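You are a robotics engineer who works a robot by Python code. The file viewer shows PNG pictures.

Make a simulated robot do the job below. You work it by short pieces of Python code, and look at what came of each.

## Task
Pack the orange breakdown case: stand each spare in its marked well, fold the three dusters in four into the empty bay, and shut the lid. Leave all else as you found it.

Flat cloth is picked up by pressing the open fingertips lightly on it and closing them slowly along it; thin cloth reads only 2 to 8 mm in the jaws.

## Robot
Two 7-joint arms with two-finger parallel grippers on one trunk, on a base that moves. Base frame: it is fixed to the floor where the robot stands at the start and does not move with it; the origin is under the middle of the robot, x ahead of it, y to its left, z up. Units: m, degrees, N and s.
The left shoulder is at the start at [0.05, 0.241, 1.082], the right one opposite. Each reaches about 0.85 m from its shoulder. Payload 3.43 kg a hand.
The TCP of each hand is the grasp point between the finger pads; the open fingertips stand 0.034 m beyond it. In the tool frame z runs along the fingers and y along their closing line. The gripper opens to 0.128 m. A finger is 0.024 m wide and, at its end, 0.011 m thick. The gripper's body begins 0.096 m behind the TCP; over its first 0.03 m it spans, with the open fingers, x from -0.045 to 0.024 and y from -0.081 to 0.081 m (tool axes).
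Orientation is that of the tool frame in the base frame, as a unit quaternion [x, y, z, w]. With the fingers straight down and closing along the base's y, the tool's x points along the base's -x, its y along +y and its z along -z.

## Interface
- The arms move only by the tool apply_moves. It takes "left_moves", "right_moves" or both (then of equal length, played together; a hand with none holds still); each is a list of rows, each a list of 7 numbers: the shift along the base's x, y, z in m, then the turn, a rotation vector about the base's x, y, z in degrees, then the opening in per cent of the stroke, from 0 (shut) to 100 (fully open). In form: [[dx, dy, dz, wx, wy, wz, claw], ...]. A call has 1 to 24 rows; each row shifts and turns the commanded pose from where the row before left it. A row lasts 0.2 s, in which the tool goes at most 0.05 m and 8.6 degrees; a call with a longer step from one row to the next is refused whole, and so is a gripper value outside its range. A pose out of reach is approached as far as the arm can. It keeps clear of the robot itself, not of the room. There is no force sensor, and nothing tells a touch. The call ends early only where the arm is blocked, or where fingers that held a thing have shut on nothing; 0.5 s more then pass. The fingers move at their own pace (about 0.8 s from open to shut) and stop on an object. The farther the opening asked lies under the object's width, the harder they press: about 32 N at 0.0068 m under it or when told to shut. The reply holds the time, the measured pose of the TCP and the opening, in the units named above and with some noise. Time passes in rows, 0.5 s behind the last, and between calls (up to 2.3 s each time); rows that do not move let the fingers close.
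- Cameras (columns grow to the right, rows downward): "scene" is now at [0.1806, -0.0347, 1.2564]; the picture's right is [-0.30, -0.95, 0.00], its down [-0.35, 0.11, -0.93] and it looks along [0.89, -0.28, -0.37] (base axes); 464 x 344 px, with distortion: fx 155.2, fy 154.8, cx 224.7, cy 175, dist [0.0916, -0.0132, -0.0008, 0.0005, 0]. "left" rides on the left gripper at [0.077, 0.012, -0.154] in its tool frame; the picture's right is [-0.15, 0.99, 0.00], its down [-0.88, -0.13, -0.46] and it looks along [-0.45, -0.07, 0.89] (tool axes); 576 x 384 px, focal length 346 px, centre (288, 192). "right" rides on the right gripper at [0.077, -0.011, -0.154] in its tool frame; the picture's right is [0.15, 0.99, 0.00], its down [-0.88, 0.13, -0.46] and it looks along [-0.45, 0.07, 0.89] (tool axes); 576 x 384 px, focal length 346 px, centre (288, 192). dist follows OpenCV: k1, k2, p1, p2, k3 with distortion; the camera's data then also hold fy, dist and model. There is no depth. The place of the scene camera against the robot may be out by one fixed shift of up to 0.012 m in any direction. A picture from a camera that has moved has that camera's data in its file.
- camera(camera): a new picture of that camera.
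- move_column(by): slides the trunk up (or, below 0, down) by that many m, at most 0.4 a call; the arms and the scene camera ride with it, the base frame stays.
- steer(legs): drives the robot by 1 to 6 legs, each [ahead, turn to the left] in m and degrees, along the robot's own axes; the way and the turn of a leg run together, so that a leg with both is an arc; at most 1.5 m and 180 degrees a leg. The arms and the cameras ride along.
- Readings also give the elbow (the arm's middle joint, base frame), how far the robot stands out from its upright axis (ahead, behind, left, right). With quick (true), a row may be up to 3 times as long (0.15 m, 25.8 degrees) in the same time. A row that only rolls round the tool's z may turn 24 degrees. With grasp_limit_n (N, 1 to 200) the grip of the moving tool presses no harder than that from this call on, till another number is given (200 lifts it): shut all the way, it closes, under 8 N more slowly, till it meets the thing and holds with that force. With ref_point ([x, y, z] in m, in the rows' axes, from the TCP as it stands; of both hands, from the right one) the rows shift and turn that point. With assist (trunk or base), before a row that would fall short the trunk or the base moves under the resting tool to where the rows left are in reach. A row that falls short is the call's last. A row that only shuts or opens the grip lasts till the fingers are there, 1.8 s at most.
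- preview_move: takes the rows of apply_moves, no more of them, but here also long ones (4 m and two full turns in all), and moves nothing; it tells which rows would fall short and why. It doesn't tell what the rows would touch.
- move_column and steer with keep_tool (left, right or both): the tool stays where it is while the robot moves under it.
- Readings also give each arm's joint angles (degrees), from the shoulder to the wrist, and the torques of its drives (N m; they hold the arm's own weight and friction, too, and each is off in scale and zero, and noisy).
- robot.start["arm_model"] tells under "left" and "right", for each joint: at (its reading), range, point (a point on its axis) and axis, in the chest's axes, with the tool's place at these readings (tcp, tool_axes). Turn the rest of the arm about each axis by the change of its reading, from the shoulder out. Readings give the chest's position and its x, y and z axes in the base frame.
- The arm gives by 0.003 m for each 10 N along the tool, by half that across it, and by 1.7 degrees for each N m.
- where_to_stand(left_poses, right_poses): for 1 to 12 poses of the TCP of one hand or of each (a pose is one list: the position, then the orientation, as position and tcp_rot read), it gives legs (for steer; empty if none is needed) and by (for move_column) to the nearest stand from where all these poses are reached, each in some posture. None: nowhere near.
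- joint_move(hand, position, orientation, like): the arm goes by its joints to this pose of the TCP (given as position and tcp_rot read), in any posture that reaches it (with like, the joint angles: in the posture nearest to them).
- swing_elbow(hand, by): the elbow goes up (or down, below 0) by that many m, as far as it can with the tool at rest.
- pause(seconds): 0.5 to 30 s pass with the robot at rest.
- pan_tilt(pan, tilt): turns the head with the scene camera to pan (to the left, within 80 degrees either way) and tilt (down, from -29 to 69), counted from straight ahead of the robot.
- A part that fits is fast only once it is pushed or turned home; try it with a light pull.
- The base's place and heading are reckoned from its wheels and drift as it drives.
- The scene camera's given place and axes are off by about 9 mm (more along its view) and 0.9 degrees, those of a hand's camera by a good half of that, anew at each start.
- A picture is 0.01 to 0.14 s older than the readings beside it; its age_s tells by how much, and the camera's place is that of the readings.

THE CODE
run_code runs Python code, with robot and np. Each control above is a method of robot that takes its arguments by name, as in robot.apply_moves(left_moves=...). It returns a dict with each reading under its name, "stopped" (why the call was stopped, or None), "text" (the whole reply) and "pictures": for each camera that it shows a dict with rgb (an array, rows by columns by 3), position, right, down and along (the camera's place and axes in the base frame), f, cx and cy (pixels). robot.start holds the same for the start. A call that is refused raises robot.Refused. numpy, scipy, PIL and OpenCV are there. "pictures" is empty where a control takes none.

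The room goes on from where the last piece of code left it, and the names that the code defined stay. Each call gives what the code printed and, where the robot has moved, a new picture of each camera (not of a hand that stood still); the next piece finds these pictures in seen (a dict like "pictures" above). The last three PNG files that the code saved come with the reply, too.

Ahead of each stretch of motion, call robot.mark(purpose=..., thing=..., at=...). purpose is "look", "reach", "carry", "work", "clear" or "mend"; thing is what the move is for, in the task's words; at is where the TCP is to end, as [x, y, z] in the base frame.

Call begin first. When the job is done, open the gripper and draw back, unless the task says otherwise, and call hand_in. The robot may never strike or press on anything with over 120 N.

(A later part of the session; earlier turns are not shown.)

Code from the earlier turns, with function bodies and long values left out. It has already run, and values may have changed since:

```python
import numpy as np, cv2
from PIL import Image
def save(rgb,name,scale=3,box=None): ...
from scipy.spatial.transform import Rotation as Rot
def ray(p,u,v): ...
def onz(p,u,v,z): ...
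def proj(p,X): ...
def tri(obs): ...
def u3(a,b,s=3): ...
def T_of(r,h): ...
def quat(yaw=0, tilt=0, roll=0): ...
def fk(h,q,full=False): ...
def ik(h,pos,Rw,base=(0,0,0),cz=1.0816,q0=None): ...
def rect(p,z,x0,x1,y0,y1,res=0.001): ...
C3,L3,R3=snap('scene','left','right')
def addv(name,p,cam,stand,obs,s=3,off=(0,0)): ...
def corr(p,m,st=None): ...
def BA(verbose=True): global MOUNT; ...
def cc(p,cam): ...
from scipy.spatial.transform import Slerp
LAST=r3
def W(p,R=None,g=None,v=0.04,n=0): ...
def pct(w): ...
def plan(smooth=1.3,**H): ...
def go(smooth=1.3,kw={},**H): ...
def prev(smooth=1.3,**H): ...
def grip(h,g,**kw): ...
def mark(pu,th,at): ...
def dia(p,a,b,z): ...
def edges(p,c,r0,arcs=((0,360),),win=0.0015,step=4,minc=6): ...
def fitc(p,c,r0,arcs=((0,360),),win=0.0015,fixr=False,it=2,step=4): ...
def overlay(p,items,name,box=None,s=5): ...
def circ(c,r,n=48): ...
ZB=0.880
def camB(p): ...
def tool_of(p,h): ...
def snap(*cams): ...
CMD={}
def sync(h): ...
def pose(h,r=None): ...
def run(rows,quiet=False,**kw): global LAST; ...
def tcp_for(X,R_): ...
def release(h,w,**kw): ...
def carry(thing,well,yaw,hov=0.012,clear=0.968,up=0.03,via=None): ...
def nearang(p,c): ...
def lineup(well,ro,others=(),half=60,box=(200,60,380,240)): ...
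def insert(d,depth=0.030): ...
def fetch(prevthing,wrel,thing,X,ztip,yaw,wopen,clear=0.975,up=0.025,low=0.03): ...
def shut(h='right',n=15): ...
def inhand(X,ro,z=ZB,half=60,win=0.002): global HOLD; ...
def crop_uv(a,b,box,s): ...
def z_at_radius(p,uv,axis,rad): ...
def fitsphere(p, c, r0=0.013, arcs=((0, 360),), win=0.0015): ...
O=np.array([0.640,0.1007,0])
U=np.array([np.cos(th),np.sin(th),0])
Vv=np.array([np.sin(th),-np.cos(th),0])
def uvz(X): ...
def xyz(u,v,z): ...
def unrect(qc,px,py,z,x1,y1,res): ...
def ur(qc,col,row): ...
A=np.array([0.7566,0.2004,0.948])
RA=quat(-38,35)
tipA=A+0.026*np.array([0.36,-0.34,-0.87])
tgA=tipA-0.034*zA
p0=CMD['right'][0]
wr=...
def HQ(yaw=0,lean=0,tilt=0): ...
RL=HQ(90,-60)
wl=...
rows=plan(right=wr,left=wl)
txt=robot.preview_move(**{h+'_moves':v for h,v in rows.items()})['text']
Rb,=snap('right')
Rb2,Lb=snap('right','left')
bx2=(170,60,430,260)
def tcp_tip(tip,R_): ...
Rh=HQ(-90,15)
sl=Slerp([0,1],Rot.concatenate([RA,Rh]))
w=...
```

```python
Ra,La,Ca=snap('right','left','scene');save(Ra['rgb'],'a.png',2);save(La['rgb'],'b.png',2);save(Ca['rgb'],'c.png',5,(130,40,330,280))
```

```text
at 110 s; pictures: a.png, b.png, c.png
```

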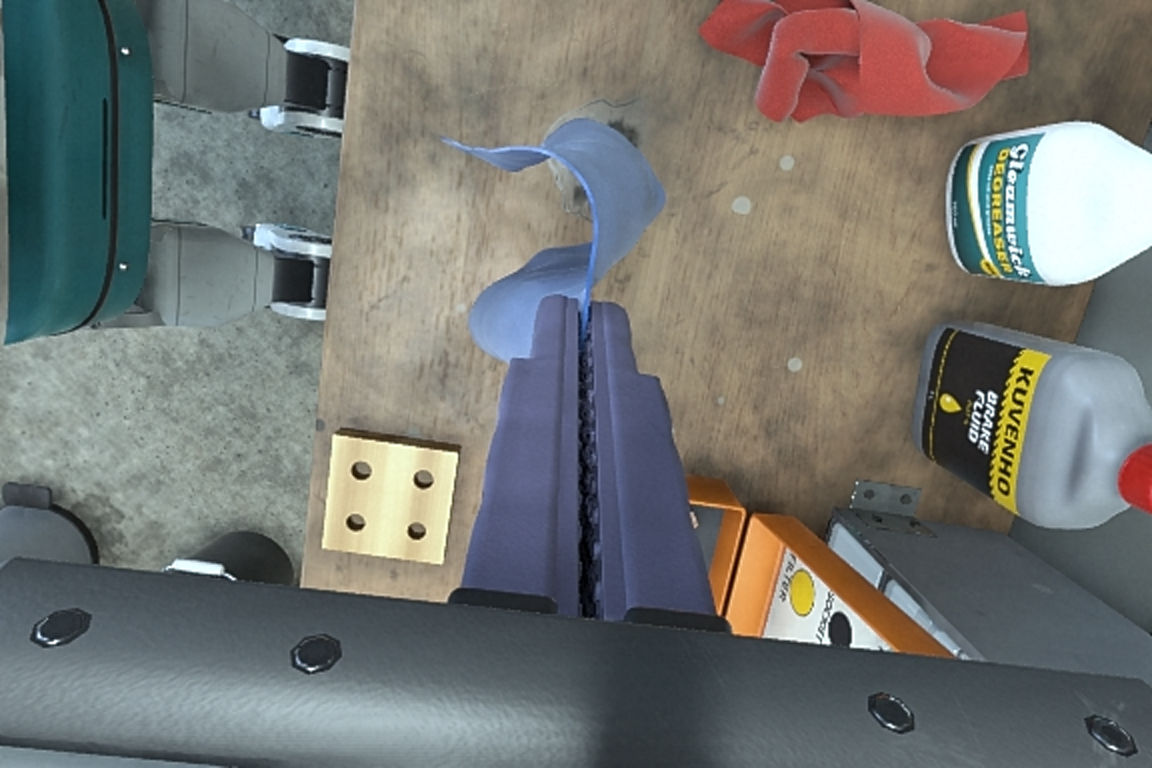

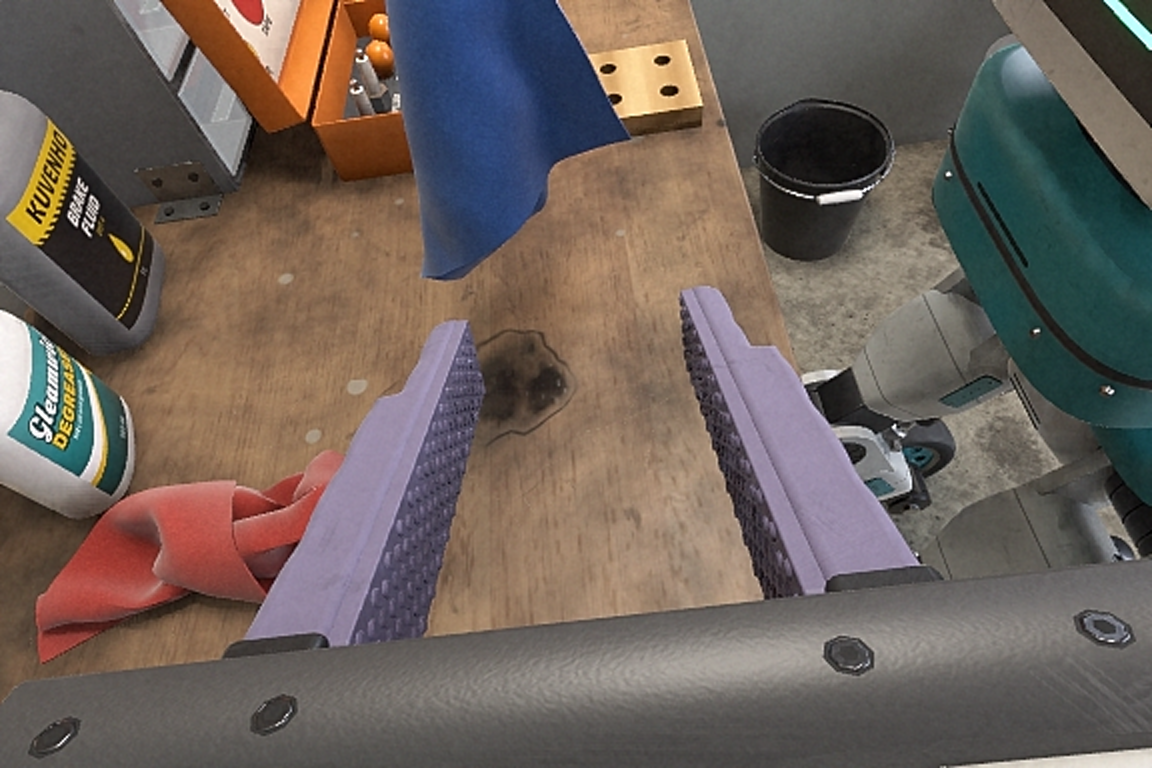

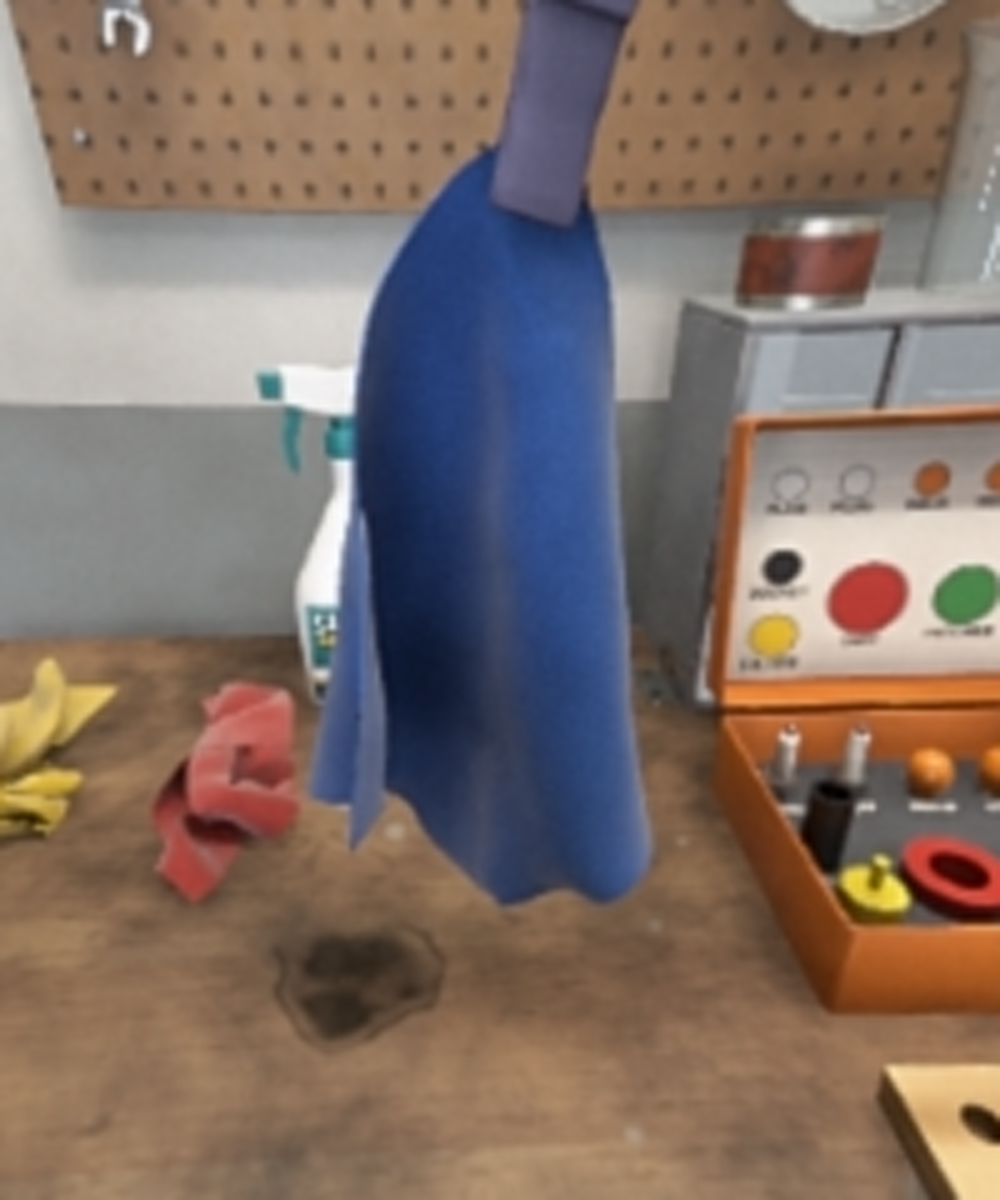

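```python
def sync_read(h): CMD[h]=(np.array(LAST[h+'_position']),Rot.from_quat(LAST[h+'_tcp_rot']))
print(LAST['text'][-700:])
print(tool_of(Ra,'right')[0],CMD['right'][0])
qr,ql,qs=cc(Ra,'right'),cc(La,'left'),cc(Ca,'scene');bs=(130,40)
Cc_,e=tri([(qr,*u3(440,139,2)),(ql,*u3(631,139,2)),(qs,*crop_uv(355,850,bs,5))]);print('C',Cc_,e)
print('C hands only',tri([(qr,*u3(440,139,2)),(ql,*u3(631,139,2))]))
print('lowest',tri([(ql,*u3(545,205,2)),(qs,*crop_uv(505,906,bs,5))]))
print('flute',tri([(ql,*u3(425,277,2)),(qs,*crop_uv(310,795,bs,5)),(qr,*u3(664,195,2))]))
tipR=CMD['right'][0]+CMD['right'][1].apply([0,0,0.034]);print(tipR,np.linalg.norm(Cc_-tipR))
def curve3d(pa,ptsa,pb,ptsb):
    # each point of curve a against the polyline b
    B=np.concatenate([np.linspace(ptsb[i],ptsb[i+1],40) for i in range(len(ptsb)-1)]);out=[]
    for a in ptsa:
        rs=[tri([(pa,*a),(pb,*b)]) for b in B];k=int(np.argmin([r_[1][0] for r_ in rs]));out.append((rs[k][0],rs[k][1][0]))
    return out
for X,e in curve3d(ql,[u3(*a,2) for a in ((620,118),(600,80),(580,42),(558,2))],qr,[u3(*a,2) for a in ((440,139),(475,150),(510,149),(545,150),(575,170),(595,215),(590,290))]): print('edge up',X,e)
for X,e in curve3d(ql,[u3(*a,2) for a in ((605,146),(580,153),(555,163))],qr,[u3(*a,2) for a in ((440,139),(475,156),(510,171),(545,162))]): print('edge low',X,e)
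```

```text
, -0.079]
right_grip_width: 0.0019
right_joint angles: [144.5, -8.9, -146.8, 22.2, -0.5, 115.2, -60.2]
right_joint torques: [9.93, 5.74, 0.9, -4.1, 0.16, -0.15, 0.12]
right_elbow: [0.428, 0.117, 1.321]
right hand out of reach, approached as far as the arm can: row 15 (row 15: joint 3, 6 at its end (1 is at the shoulder); short by 0.01 m and 2.0 degrees)
right joints allow a turn about the tool's z of: [230.0, -110.0]
trunk travel left (down, up): [-0.253, 0.148]
robot x, y, heading: [0.2007, 0.3171, -5.2]
stands out: [0.53, 0.28, 0.58, 0.3]
chest position: [0.2047, 0.3203, 1.0823]
chest axes: [[0.9962, -0.0876, -0.0001], [0.0876, 0.9962, 0.0], [0.0001, 0.0, 1.0]]
head pan, tilt: [-2.9, 30.0]
[0.6686 0.2495 1.2684] [0.6667 0.2504 1.2685]
C [0.6    0.3253 1.0548] [0.0020053580505856867, 0.0015659621078041044, 0.0016219636882673968]
C hands only (array([0.6009, 0.3266, 1.0576]), [0.0009046811395520363, 0.0009046811395520309])
lowest (array([0.6483, 0.2636, 0.9695]), [0.0013997125023098758, 0.001399712502309958])
flute (array([0.726 , 0.3298, 0.9893]), [0.005201260831086032, 0.024066760305291073, 0.020220829046156335])
[0.6677 0.2587 1.2355] 0.20418895720444796
edge up [0.6045 0.3252 1.0701] 3.218426880503419e-05
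edge up [0.612  0.3223 1.0904] 9.105201475453087e-05
edge up [0.6186 0.3198 1.1091] 9.554234847635781e-05
edge up [0.6256 0.3171 1.127 ] 3.602276994777283e-05
edge low [0.6129 0.3224 1.0536] 7.009903549790459e-05
edge low [0.6256 0.3181 1.0492] 8.737310252095392e-05
edge low [0.6393 0.3148 1.0436] 1.321561864574244e-05
at 110 s; pictures: none, as the robot has not moved
```

```python
def tip(h): return CMD[h][0]+CMD[h][1].apply([0,0,0.034])
def Rz(a): return Rot.from_euler('z',a,degrees=True)
def T(tp,R_,g=None,v=0.04,n=0): return W(tcp_tip(tp,R_),R_,g,v,n)
def check(rows):
    N=len(next(iter(rows.values())))
    if N>24:   # merge rows for the preview
        k=int(np.ceil(N/24));m={}
        for h,v in rows.items():
            m[h]=[]
            for a in range(0,N,k):
                c=np.array(v[a:a+k]);R_=Rot.identity()
                for w in c: R_=Rot.from_rotvec(w[3:6],degrees=True)*R_
                m[h].append([float(x) for x in (*c[:,:3].sum(0),*R_.as_rotvec(degrees=True),c[-1,6])])
        rows=m
    return robot.preview_move(**{h+'_moves':v for h,v in rows.items()})['text']
def go(smooth=1.3,kw={},force=False,**H):
    rows=plan(smooth,**H);txt=check(rows)
    if 'every row' not in txt and not force: raise RuntimeError('not moved: '+txt)
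    return run(rows,**kw)
def frame(z,xhint):
    z=np.array(z,float);z/=np.linalg.norm(z);x=np.array(xhint,float);x-=z*(x@z);x/=np.linalg.norm(x)
    return Rot.from_matrix(np.stack([x,np.cross(z,x),z],1))
sync_read('right')
C=np.array([0.6009,0.3262,1.057]);e1=np.array([0.31,-0.11,0.94]);e2=np.array([0.91,-0.29,-0.29])
ang=-62;t0=tip('right');t1=np.array([0.655,0.255,1.23])
C1_=t1+Rz(ang).apply(C-t0);e1r=Rz(ang).apply(e1);e2r=Rz(ang).apply(e2)
RG=frame(e2r,[0,0,1]);print(C1_,RG.apply([0,0,1]))
mark('reach','blue duster (second corner)',tcp_tip(C1_+0.014*e1r+0.02*e2r,RG))
go(right=[T(t1,Rz(ang)*CMD['right'][1],n=10)],left=[T(C1_+0.014*e1r-0.055*e2r,RG,pct(0.055))])
```

```text
[0.6832 0.3457 1.0515] [ 0.1715 -0.9414 -0.2905]
right t 112.6 N 12 [0.6473 0.2525 1.2624] err [ 0.1  0.5 -0.6] w 0.0019 q [154.2, 1.7, -123.0, 51.4, -29.0, 99.7, 13.2] cz 1.0819
left t 112.6 N 12 [0.6685 0.425  1.0907] err [-0.2  0.2  0.2] w 0.055 q [129.8, 71.7, -121.8, 112.4, -15.0, 41.1, -67.1] cz 1.0819
at 113 s; pictures: scene, right, left
```

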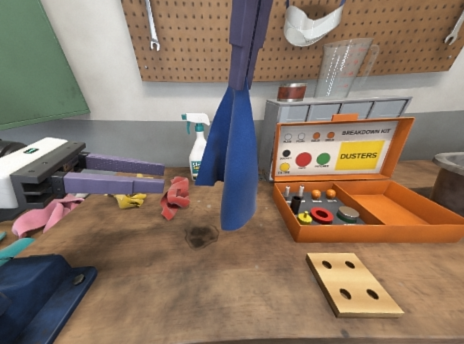

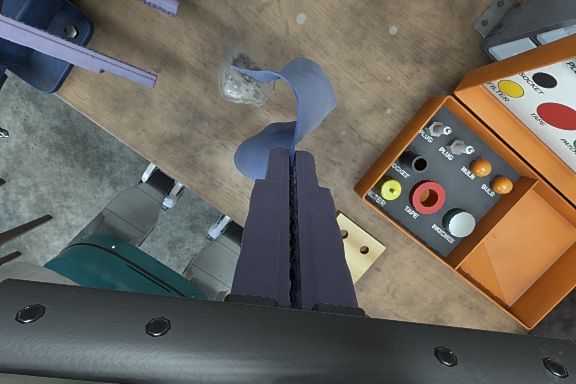

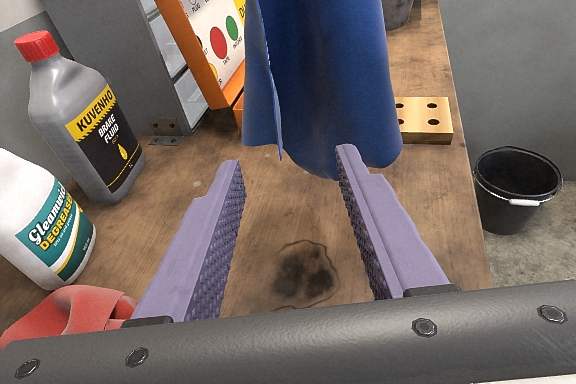

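```python
Ra,La,Ca=snap('right','left','scene');qr,ql,qs=cc(Ra,'right'),cc(La,'left'),cc(Ca,'scene')
pp=np.array([C1_,C1_+0.03*e1r,C1_+0.03*e2r])
overlay(qr,[(pp,(255,0,0))],'a.png',(140,0,440,250),4);overlay(ql,[(pp,(255,0,0))],'b.png',(140,0,440,250),4);save(Ca['rgb'],'c.png',5,(130,40,330,280))
```

```text
at 114 s; pictures: a.png, b.png, c.png
```

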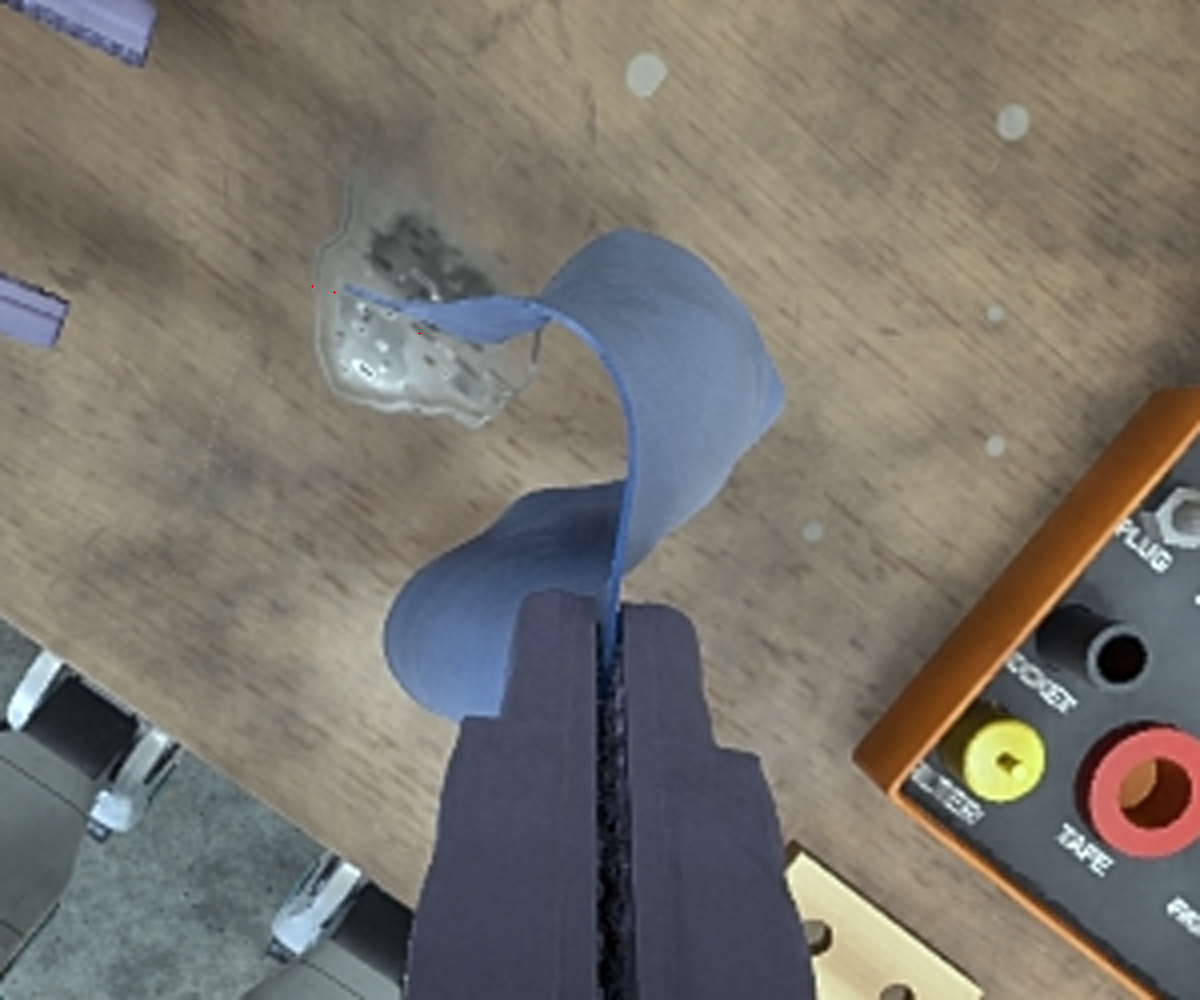

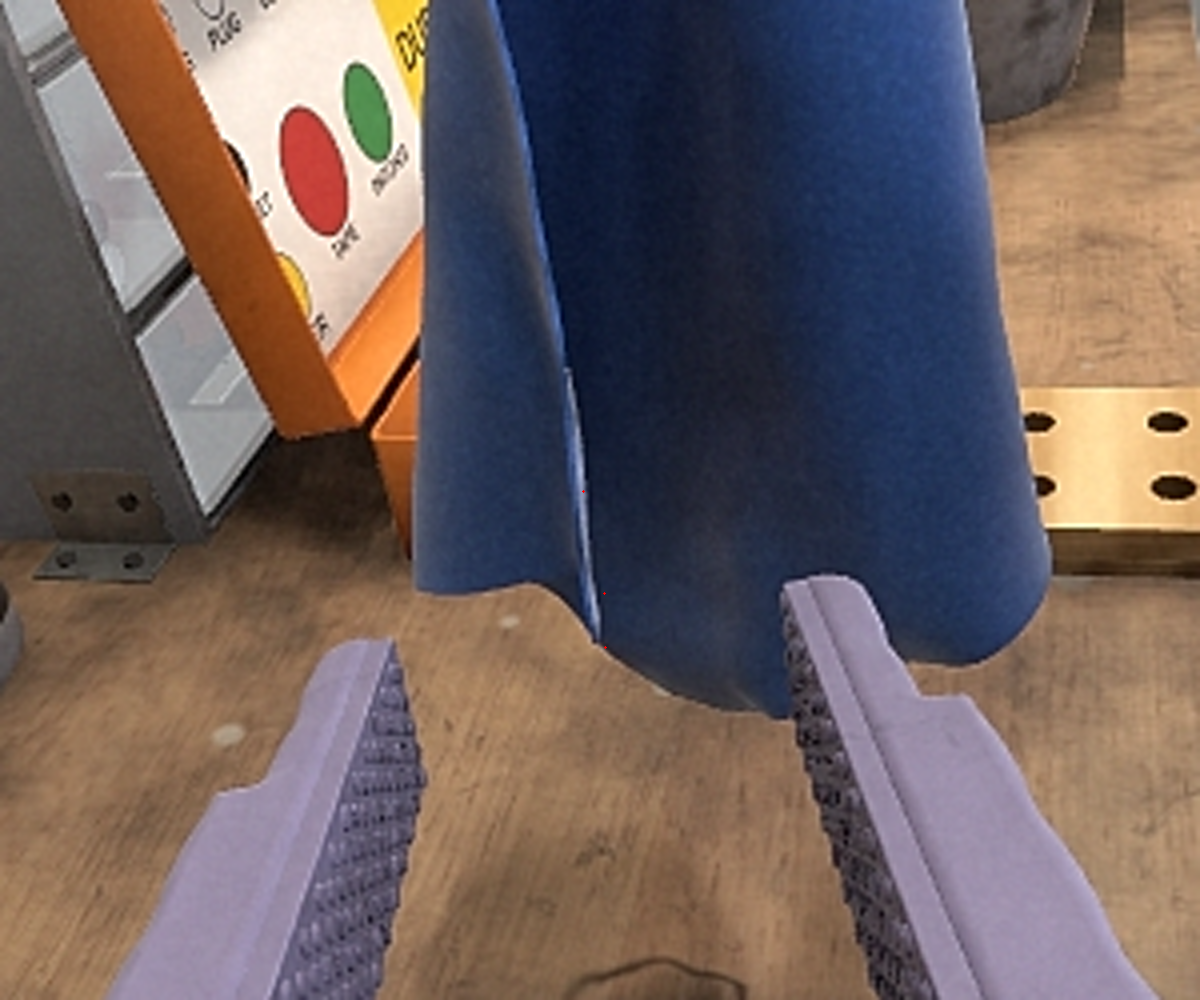

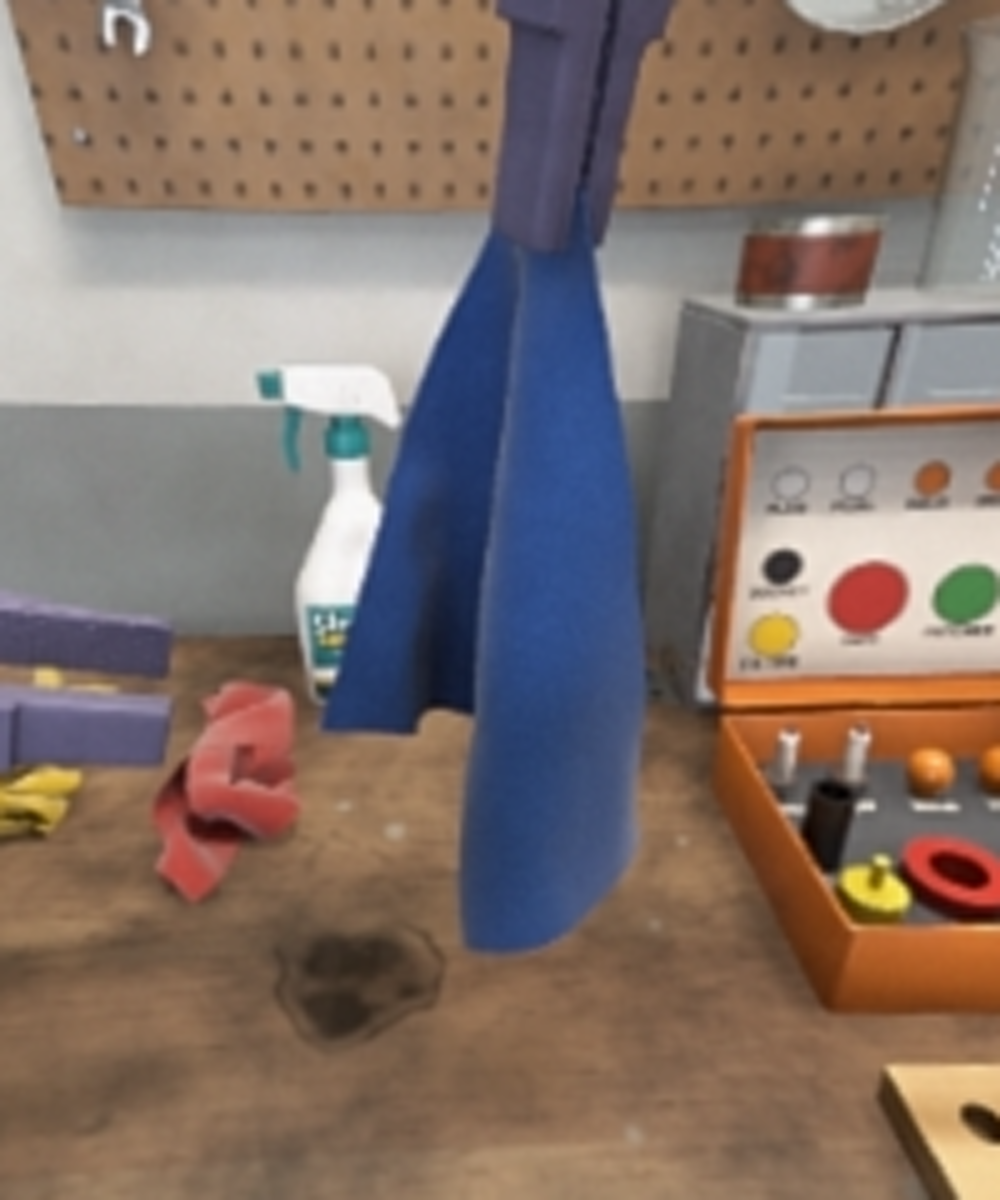

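```python
b4=(140,0)
C2_,e=tri([(qr,*crop_uv(345,287,b4,4)),(ql,*crop_uv(597,642,b4,4))]);print(C2_,e,tri([(qr,*crop_uv(345,287,b4,4)),(ql,*crop_uv(597,642,b4,4)),(qs,*crop_uv(323,730,bs,5))]))
e1r=np.array([0.05,-0.27,0.96]);tp=C2_+0.0135*e1r+0.021*e2r
go(left=[T(tp,RG,pct(0.036),v=0.018)])
Lb,Cb=snap('left','scene')
shut('left',30)
Lb2,Cb2=snap('left','scene')
def side(ims,box,s,name): Image.fromarray(np.hstack([cv2.resize(x['rgb'][box[1]:box[3],box[0]:box[2]],None,fx=s,fy=s,interpolation=cv2.INTER_CUBIC) for x in ims])).save(name)
side((Lb,Lb2),(190,60,390,260),4,'a.png');side((Cb,Cb2),(150,60,290,250),5,'b.png')
```

```text
[0.687  0.339  1.0472] [0.0006577166876260007, 0.0006577166876256886] (array([0.6869, 0.3389, 1.0462]), [0.000878791582886332, 0.0008607047336797459, 0.0007715949724056702])
left t 116.4 N 6 [0.6853 0.3476 1.0644] err [-0.1 -0.   0.5] w 0.0359 q [121.6, 58.8, -119.0, 112.1, -9.2, 27.7, -72.4] cz 1.081
left t 117.5 N 1 [0.6853 0.3477 1.0644] err [-0.1  0.1  0.5] w 0.0019 q [121.6, 58.8, -119.0, 112.1, -9.2, 27.7, -72.3] cz 1.081
at 118 s; pictures: scene, left, a.png, b.png
```

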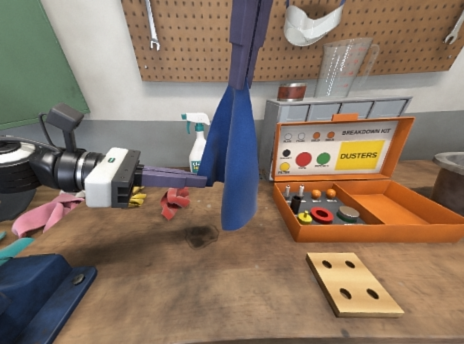

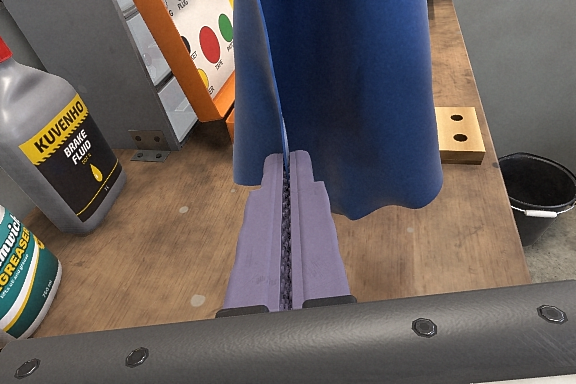

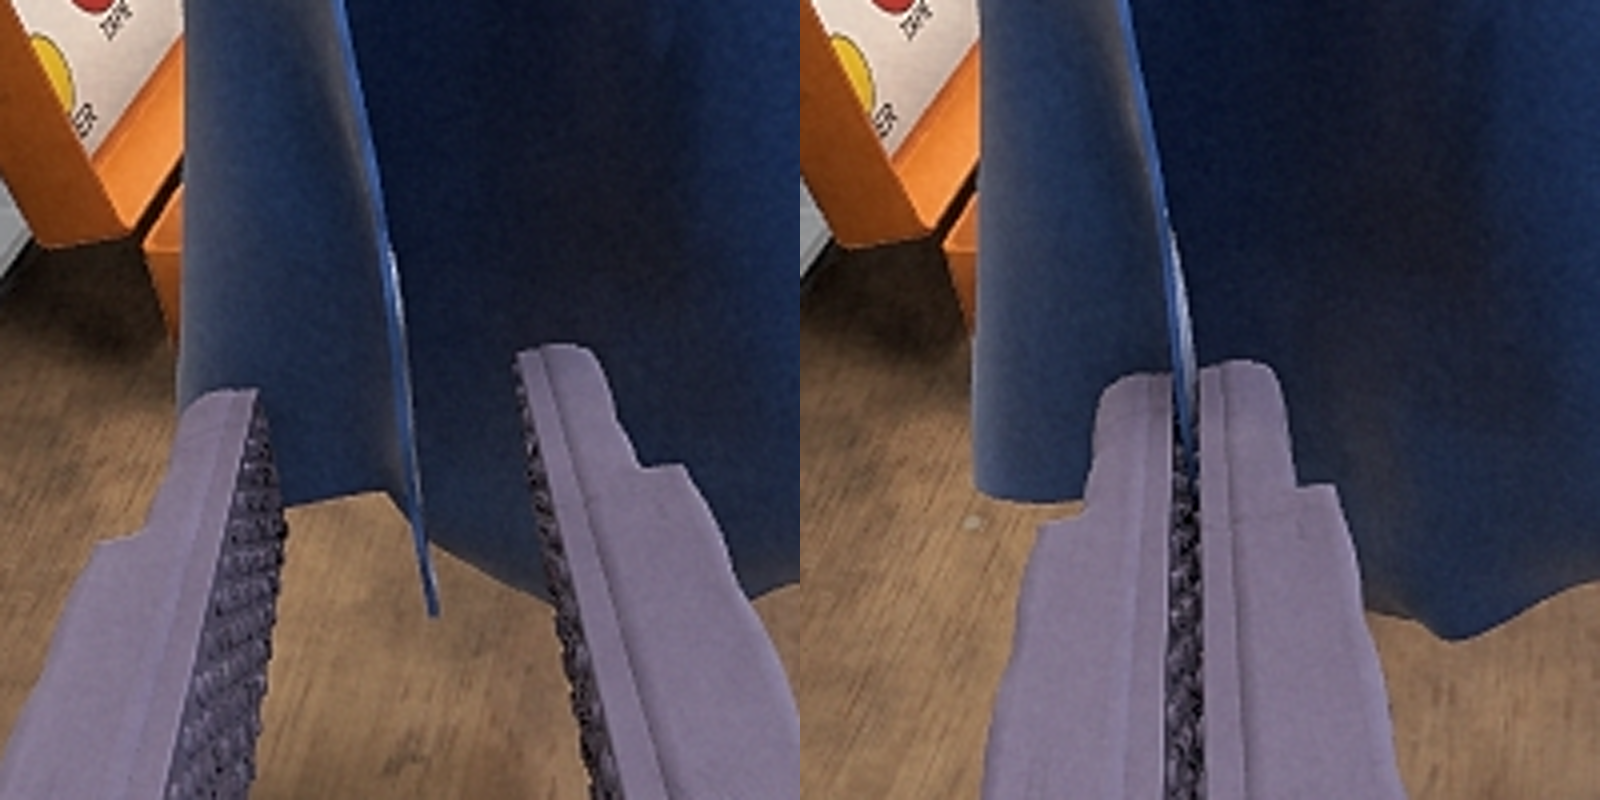

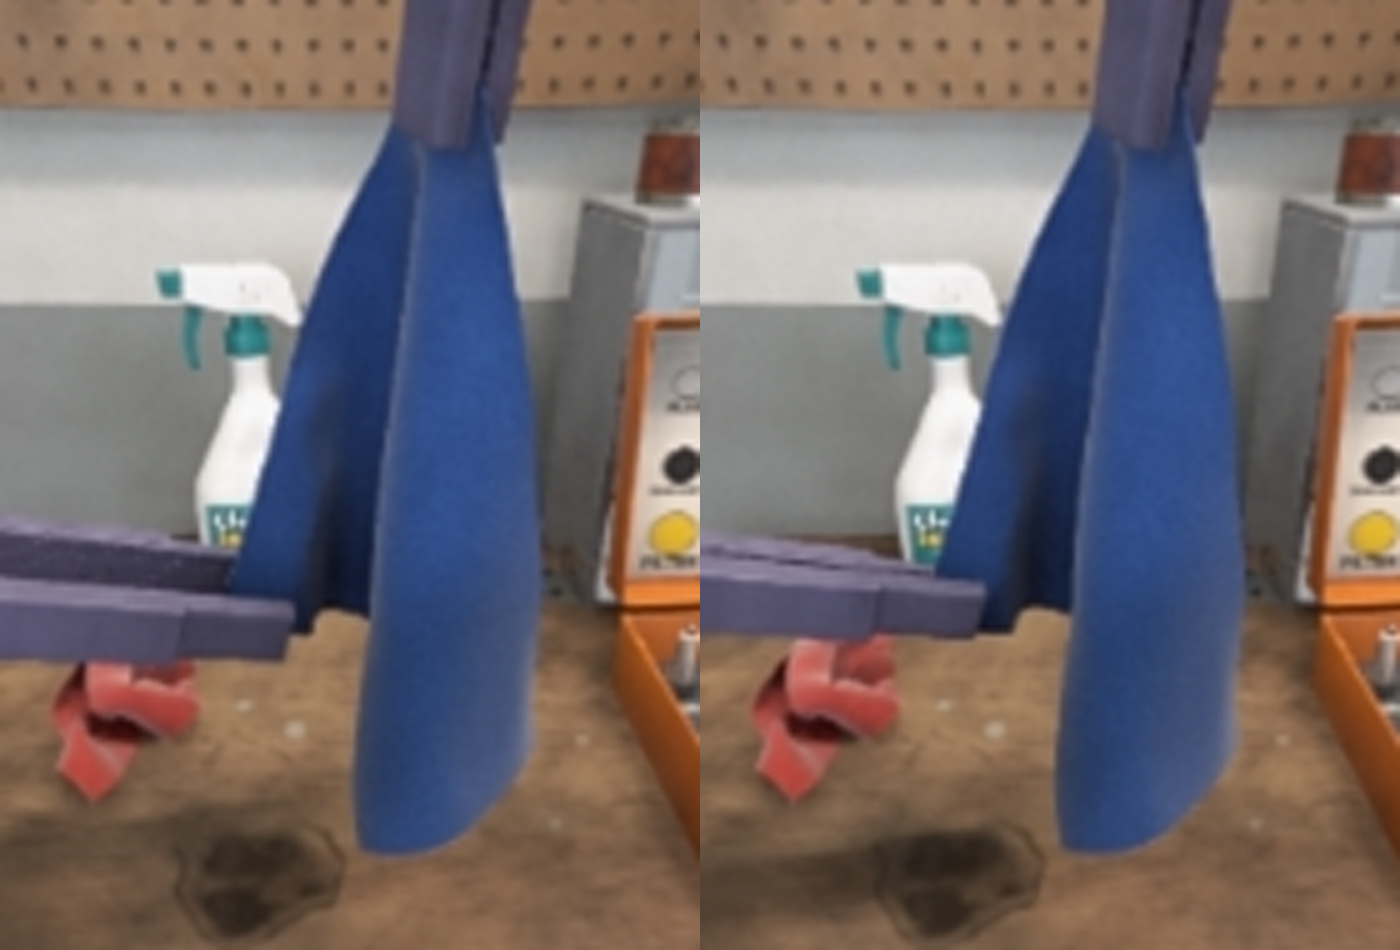

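```python
KT={'right':np.array([-0.0025,0,0.008]),'left':CMD['left'][1].inv().apply(C2_-CMD['left'][0])};print(KT)
def K(h): return CMD[h][0]+CMD[h][1].apply(KT[h])
def TK(h,X,R_,g=None,v=0.04,n=0): return W(np.array(X)-R_.apply(KT[h]),R_,g,v,n)
def spread(mid1,dist,RLf,RRf,steps=4,v=0.035):
    a,b=K('left'),K('right');m0=(a+b)/2;d0=a-b;L0_=np.linalg.norm(d0);d0/=L0_;d1=-Vv
    ax=np.cross(d0,d1);an=np.arctan2(np.linalg.norm(ax),d0@d1);ax/=np.linalg.norm(ax)
    sl=Slerp([0,1],Rot.concatenate([CMD['left'][1],RLf]));sr=Slerp([0,1],Rot.concatenate([CMD['right'][1],RRf]));wl=[];wr=[]
    for s_ in np.linspace(0,1,steps+1)[1:]:
        d=Rot.from_rotvec(ax*an*s_).apply(d0)*(L0_+(dist-L0_)*s_-0.008*np.sin(np.pi*s_));m=m0+(np.array(mid1)-m0)*s_
        wl.append(TK('left',m+d/2,sl(s_),v=v));wr.append(TK('right',m-d/2,sr(s_),v=v))
    return wl,wr
print(np.linalg.norm(K('left')-K('right')))
VC=-0.235
wl,wr=spread(xyz(-0.03,VC,1.16),0.226,HQ(90,-8),HQ(-90,35))
mark('work','blue duster (open out)',wr[-1]['p'])
go(left=wl,right=wr)
```

```text
{'right': array([-0.0025,  0.    ,  0.008 ]), 'left': array([-0.0135,  0.    ,  0.0133])}
0.22858251295121743
left t 120.0 N 10 [0.6423 0.4389 1.1753] err [-0.7  0.4  0.3] w 0.0019 q [149.5, 27.7, -120.8, 77.4, -35.2, 99.0, -47.6] cz 1.0815
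right t 120.0 N 10 [0.6222 0.2226 1.1677] err [ 0.4  0.1 -0.3] w 0.0019 q [135.8, 36.5, -103.3, 87.3, -32.8, 78.2, -36.8] cz 1.0815
at 120 s; pictures: scene, right, left
```

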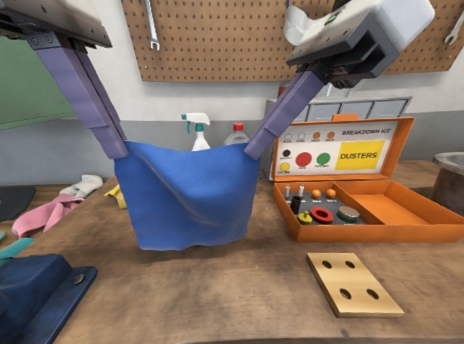

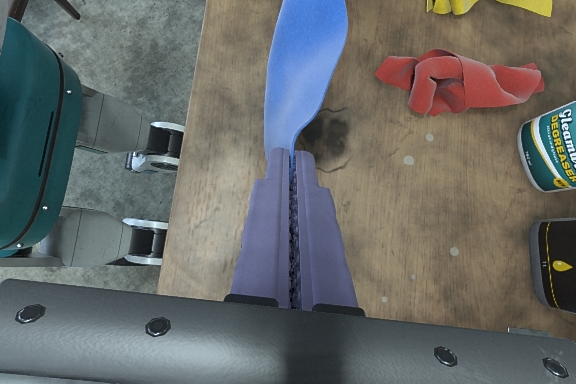

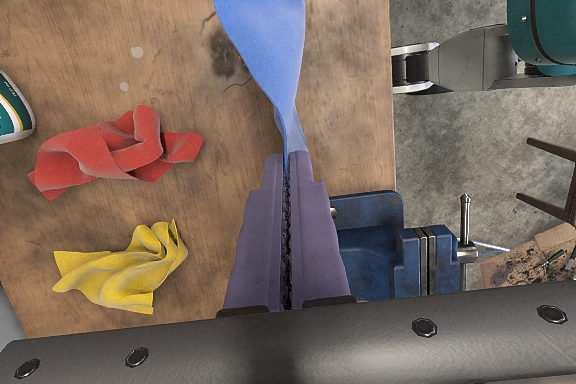

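```python
Ra,La,Ca=snap('right','left','scene');qr,ql,qs=cc(Ra,'right'),cc(La,'left'),cc(Ca,'scene')
save(Ra['rgb'],'a.png',2);save(La['rgb'],'b.png',2);overlay(qs,[(np.array([K('left'),K('right')]),(255,0,0))],'c.png',(110,60,330,290),5)
```

```text
at 121 s; pictures: a.png, b.png, c.png
```

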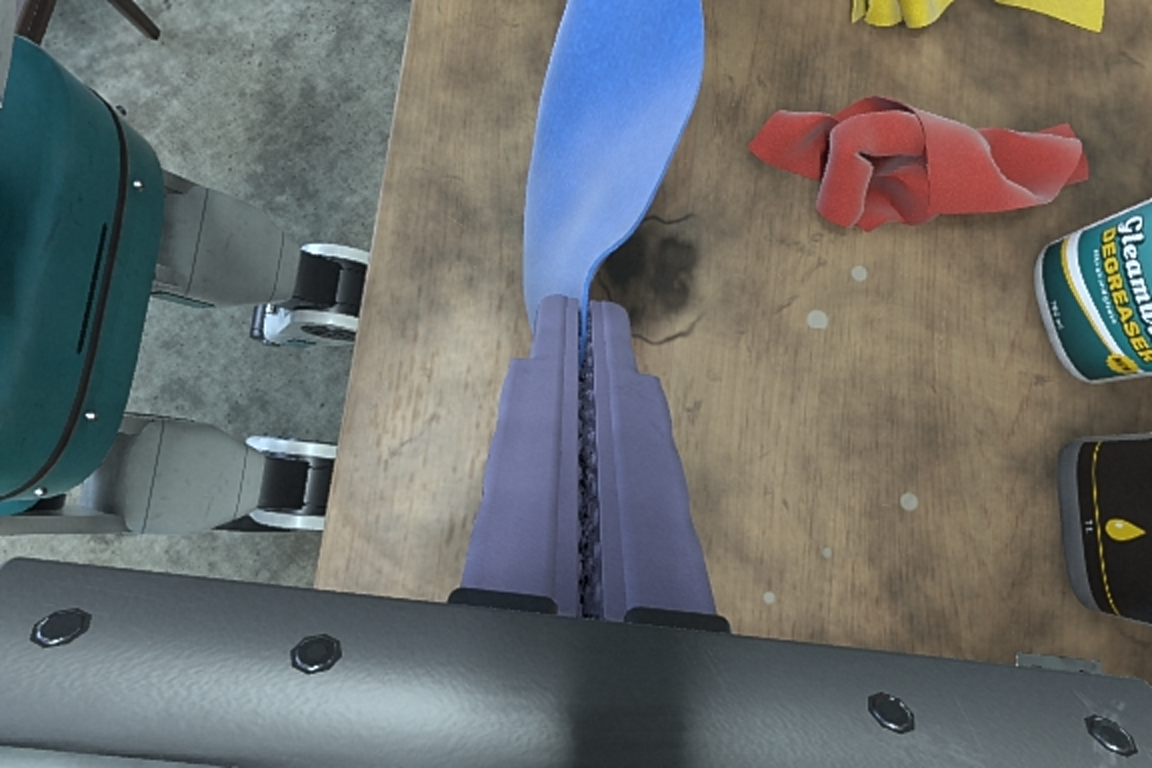

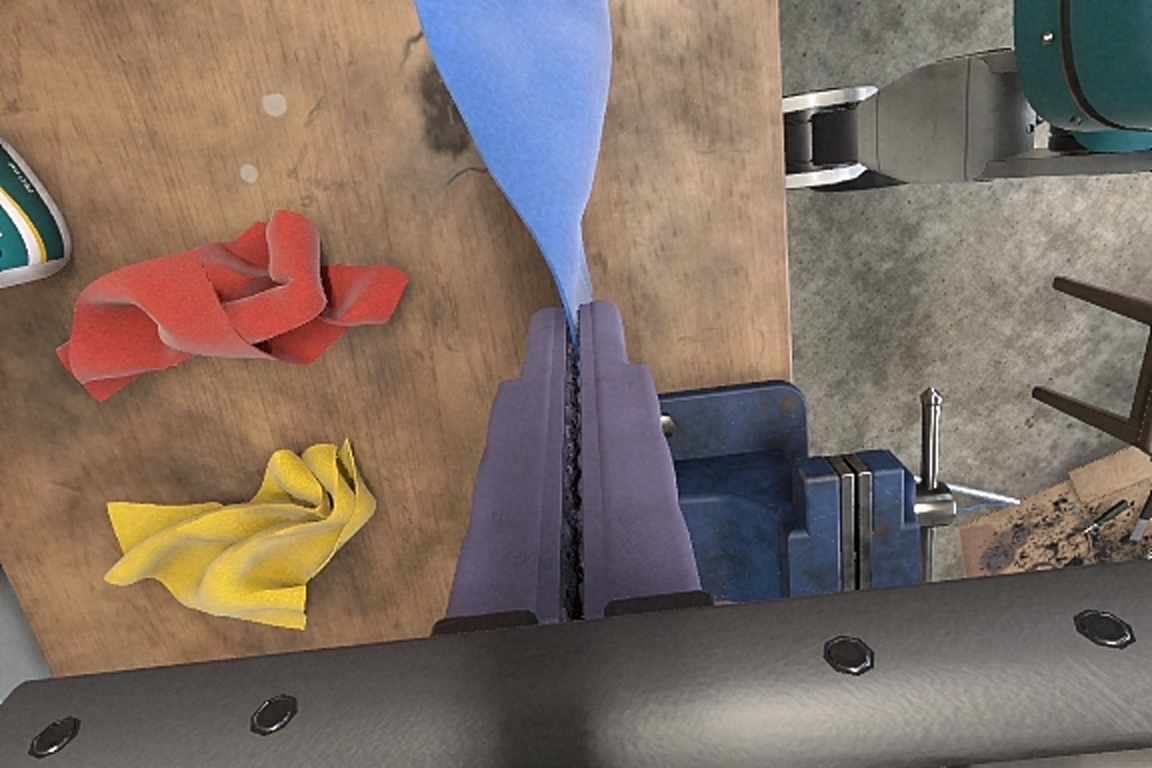

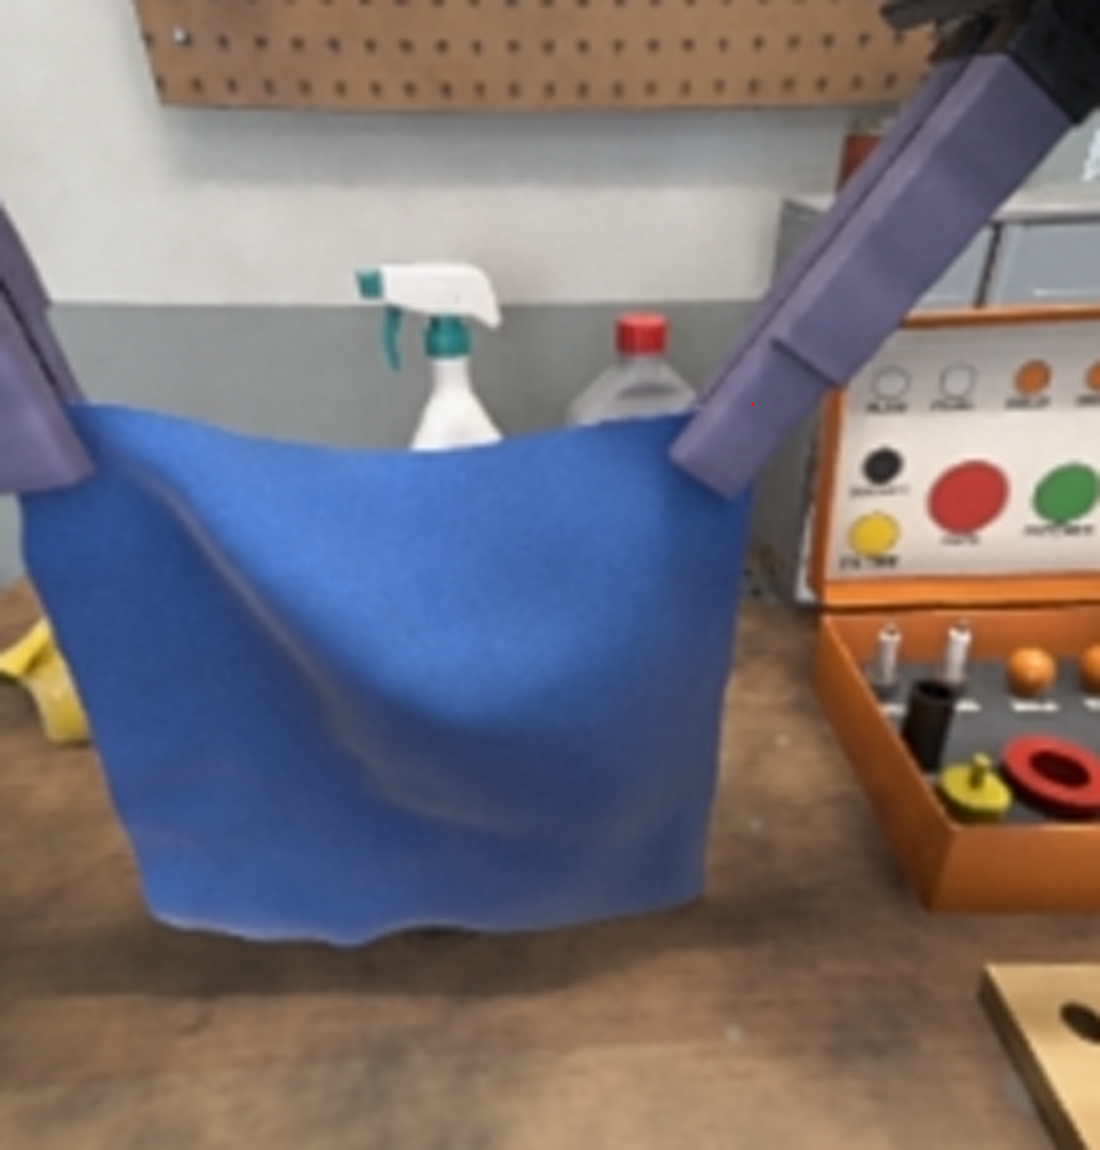

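```python
def onu(p,uv,u):
    o,d=ray(p,*uv);return o+d*(u-(o-O)@U)/(d@U)
b5=(110,60)
for uu in (-0.04,-0.03,-0.02):
    a=onu(qs,crop_uv(150,915,b5,5),uu);b=onu(qs,crop_uv(702,898,b5,5),uu);m=onu(qs,crop_uv(440,928,b5,5),uu);print(uu,uvz(a),uvz(b),uvz(m),np.linalg.norm(a-b))
print(uvz(K('left')),uvz(K('right')))
top=[crop_uv(*q,b5,5) for q in ((70,403),(130,410),(200,428),(300,448),(400,452),(500,443),(600,424),(690,412))]
res=curve3d(qs,top[3:],qr,[u3(*q,2) for q in ((584,360),(587,300),(597,265),(630,235),(665,175),(695,100),(703,40),(701,0))])
for X,e in res: print(uvz(X),e)
res=curve3d(qs,top[:4],ql,[u3(*q,2) for q in ((573,345),(560,290),(540,245),(500,190),(465,130),(435,60),(417,0))])
for X,e in res: print(uvz(X),e)
for q in ((0.66,0.33),(0.502,0.33)): print(uvz([*q,0]))
print('edge',uvz(onz(ql,*u3(787,250,2),0.88)),uvz(onz(qr,*u3(365,300,2),0.88)),'stain',uvz(onz(cc(L3,'left'),*u3(762,293),0.88)),uvz(onz(cc(L3,'left'),*u3(670,375),0.88)),uvz(onz(cc(L3,'left'),*u3(852,405),0.88)))
```

```text
-0.04 [-0.04   -0.3521  0.9518] [-0.04   -0.124   0.9451] [-0.04   -0.237   0.9326] 0.2282057725246131
-0.03 [-0.03   -0.3596  0.9391] [-0.03   -0.1213  0.9321] [-0.03   -0.2394  0.9191] 0.2384252321605417
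-0.02 [-0.02   -0.3671  0.9265] [-0.02   -0.1185  0.9192] [-0.02   -0.2417  0.9056] 0.24864469179647034
[-0.03  -0.348  1.16 ] [-0.03  -0.122  1.16 ]
[ 0.0002 -0.266   1.1338] 0.006510309008236504
[ 0.0013 -0.2376  1.1354] 9.53971408204875e-05
[-0.0045 -0.2017  1.1402] 4.9761429416341746e-05
[-0.017  -0.1678  1.1505] 7.104216693435846e-06
[-0.0269 -0.1404  1.157 ] 6.226244862464395e-05
[-0.0295 -0.3234  1.1626] 7.060627207814198e-05
[-0.0275 -0.3087  1.16  ] 4.4849652353348204e-05
[-0.0207 -0.2934  1.1521] 6.071834989355806e-05
[-0.0079 -0.2685  1.1406] 0.00010739522832983618
[-0.0025 -0.2302  0.    ]
[-0.1597 -0.2147  0.    ]
edge [-0.1605 -0.3563  0.88  ] [-0.1572 -0.1977  0.88  ] stain [-0.0126 -0.2514  0.88  ] [ 0.0229 -0.1956  0.88  ] [ 0.052  -0.2887  0.88  ]
at 121 s; pictures: none, as the robot has not moved
```

```python
LS=0.240
def both(u,h,dist,tilt=0,v=0.03,leanL=-8,leanR=35,g=None,n=0,vc=None):
    vc=VC if vc is None else vc
    return TK('left',xyz(u,vc-dist/2,ZB+h),HQ(90,leanL,tilt),g,v,n),TK('right',xyz(u,vc+dist/2,ZB+h),HQ(-90,leanR,tilt),g,v,n)
def go2(ws,**k): return go(left=[w[0] for w in ws],right=[w[1] for w in ws],**k)
ws=[both(-0.014,0.256,0.239,v=0.012),both(-0.02,0.240,0.239,v=0.012),both(-0.05,0.222,0.239,v=0.018),both(-0.150,0.118,0.239,v=0.02)]
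mark('work','blue duster (first fold)',ws[-1][1]['p'])
go2(ws)
```

```text
left t 124.9 N 15 [0.5241 0.4573 1.0134] err [-0.1  0.6  0.4] w 0.0019 q [146.4, 50.3, -116.8, 127.0, -48.3, 78.9, -23.8] cz 1.0817
right t 124.9 N 15 [0.5018 0.2279 1.006 ] err [0.1 0.1 0. ] w 0.0019 q [136.4, 53.7, -113.8, 132.5, -47.3, 51.3, -22.9] cz 1.0817
at 125 s; pictures: scene, right, left
```

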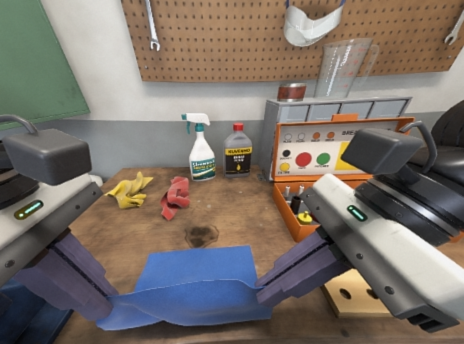

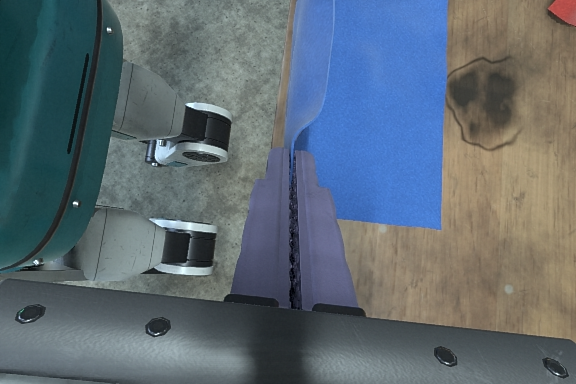

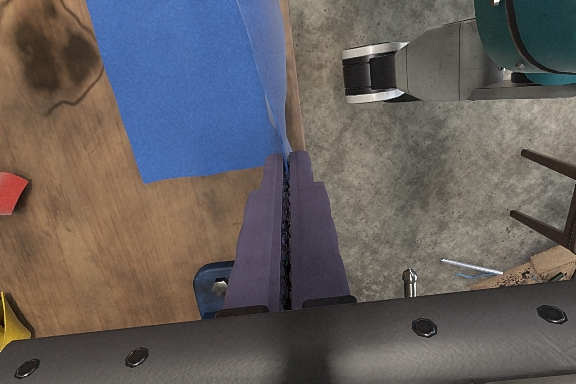

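```python
def top(p,z=0.882,u0=-0.2,u1=0.1,v0=-0.42,v1=-0.05,res=0.0005,grid=True):
    us=np.arange(u1,u0,-res);vs=np.arange(v0,v1,res);UU,VV=np.meshgrid(us,vs,indexing='ij')
    Wp=O+UU.reshape(-1,1)*U+VV.reshape(-1,1)*Vv+[0,0,z]
    uv=proj(p,Wp).astype(np.float32).reshape(UU.shape+(2,));uv[((Wp-p['position'])@p['along']<=0.01).reshape(UU.shape)]=-100
    im=cv2.remap(p['rgb'],uv[...,0],uv[...,1],cv2.INTER_CUBIC)
    if grid:
        for a in np.arange(np.ceil(u0/0.02)*0.02,u1,0.02):
            r_=int(round((u1-a)/res));cv2.putText(im,'%d'%round(a*1000),(2,r_+4),0,0.38,(255,255,255),1)
            for b in np.arange(np.ceil(v0/0.02)*0.02,v1,0.02): cv2.circle(im,(int(round((b-v0)/res)),r_),1,(255,255,255),-1)
        for b in np.arange(np.ceil(v0/0.04)*0.04,v1,0.04): cv2.putText(im,'%d'%round(b*1000),(int(round((b-v0)/res))-14,12),0,0.38,(255,255,255),1)
    return im
def look(name='a.png',**k):
    global Ra,La,Ca,qr,ql,qs
    Ra,La,Ca=snap('right','left','scene');qr,ql,qs=cc(Ra,'right'),cc(La,'left'),cc(Ca,'scene')
    Image.fromarray(np.hstack([top(ql,**k),top(qr,**k)])).save(name)
look();save(Ca['rgb'],'c.png',3)
```

```text
at 125 s; pictures: a.png, c.png
```

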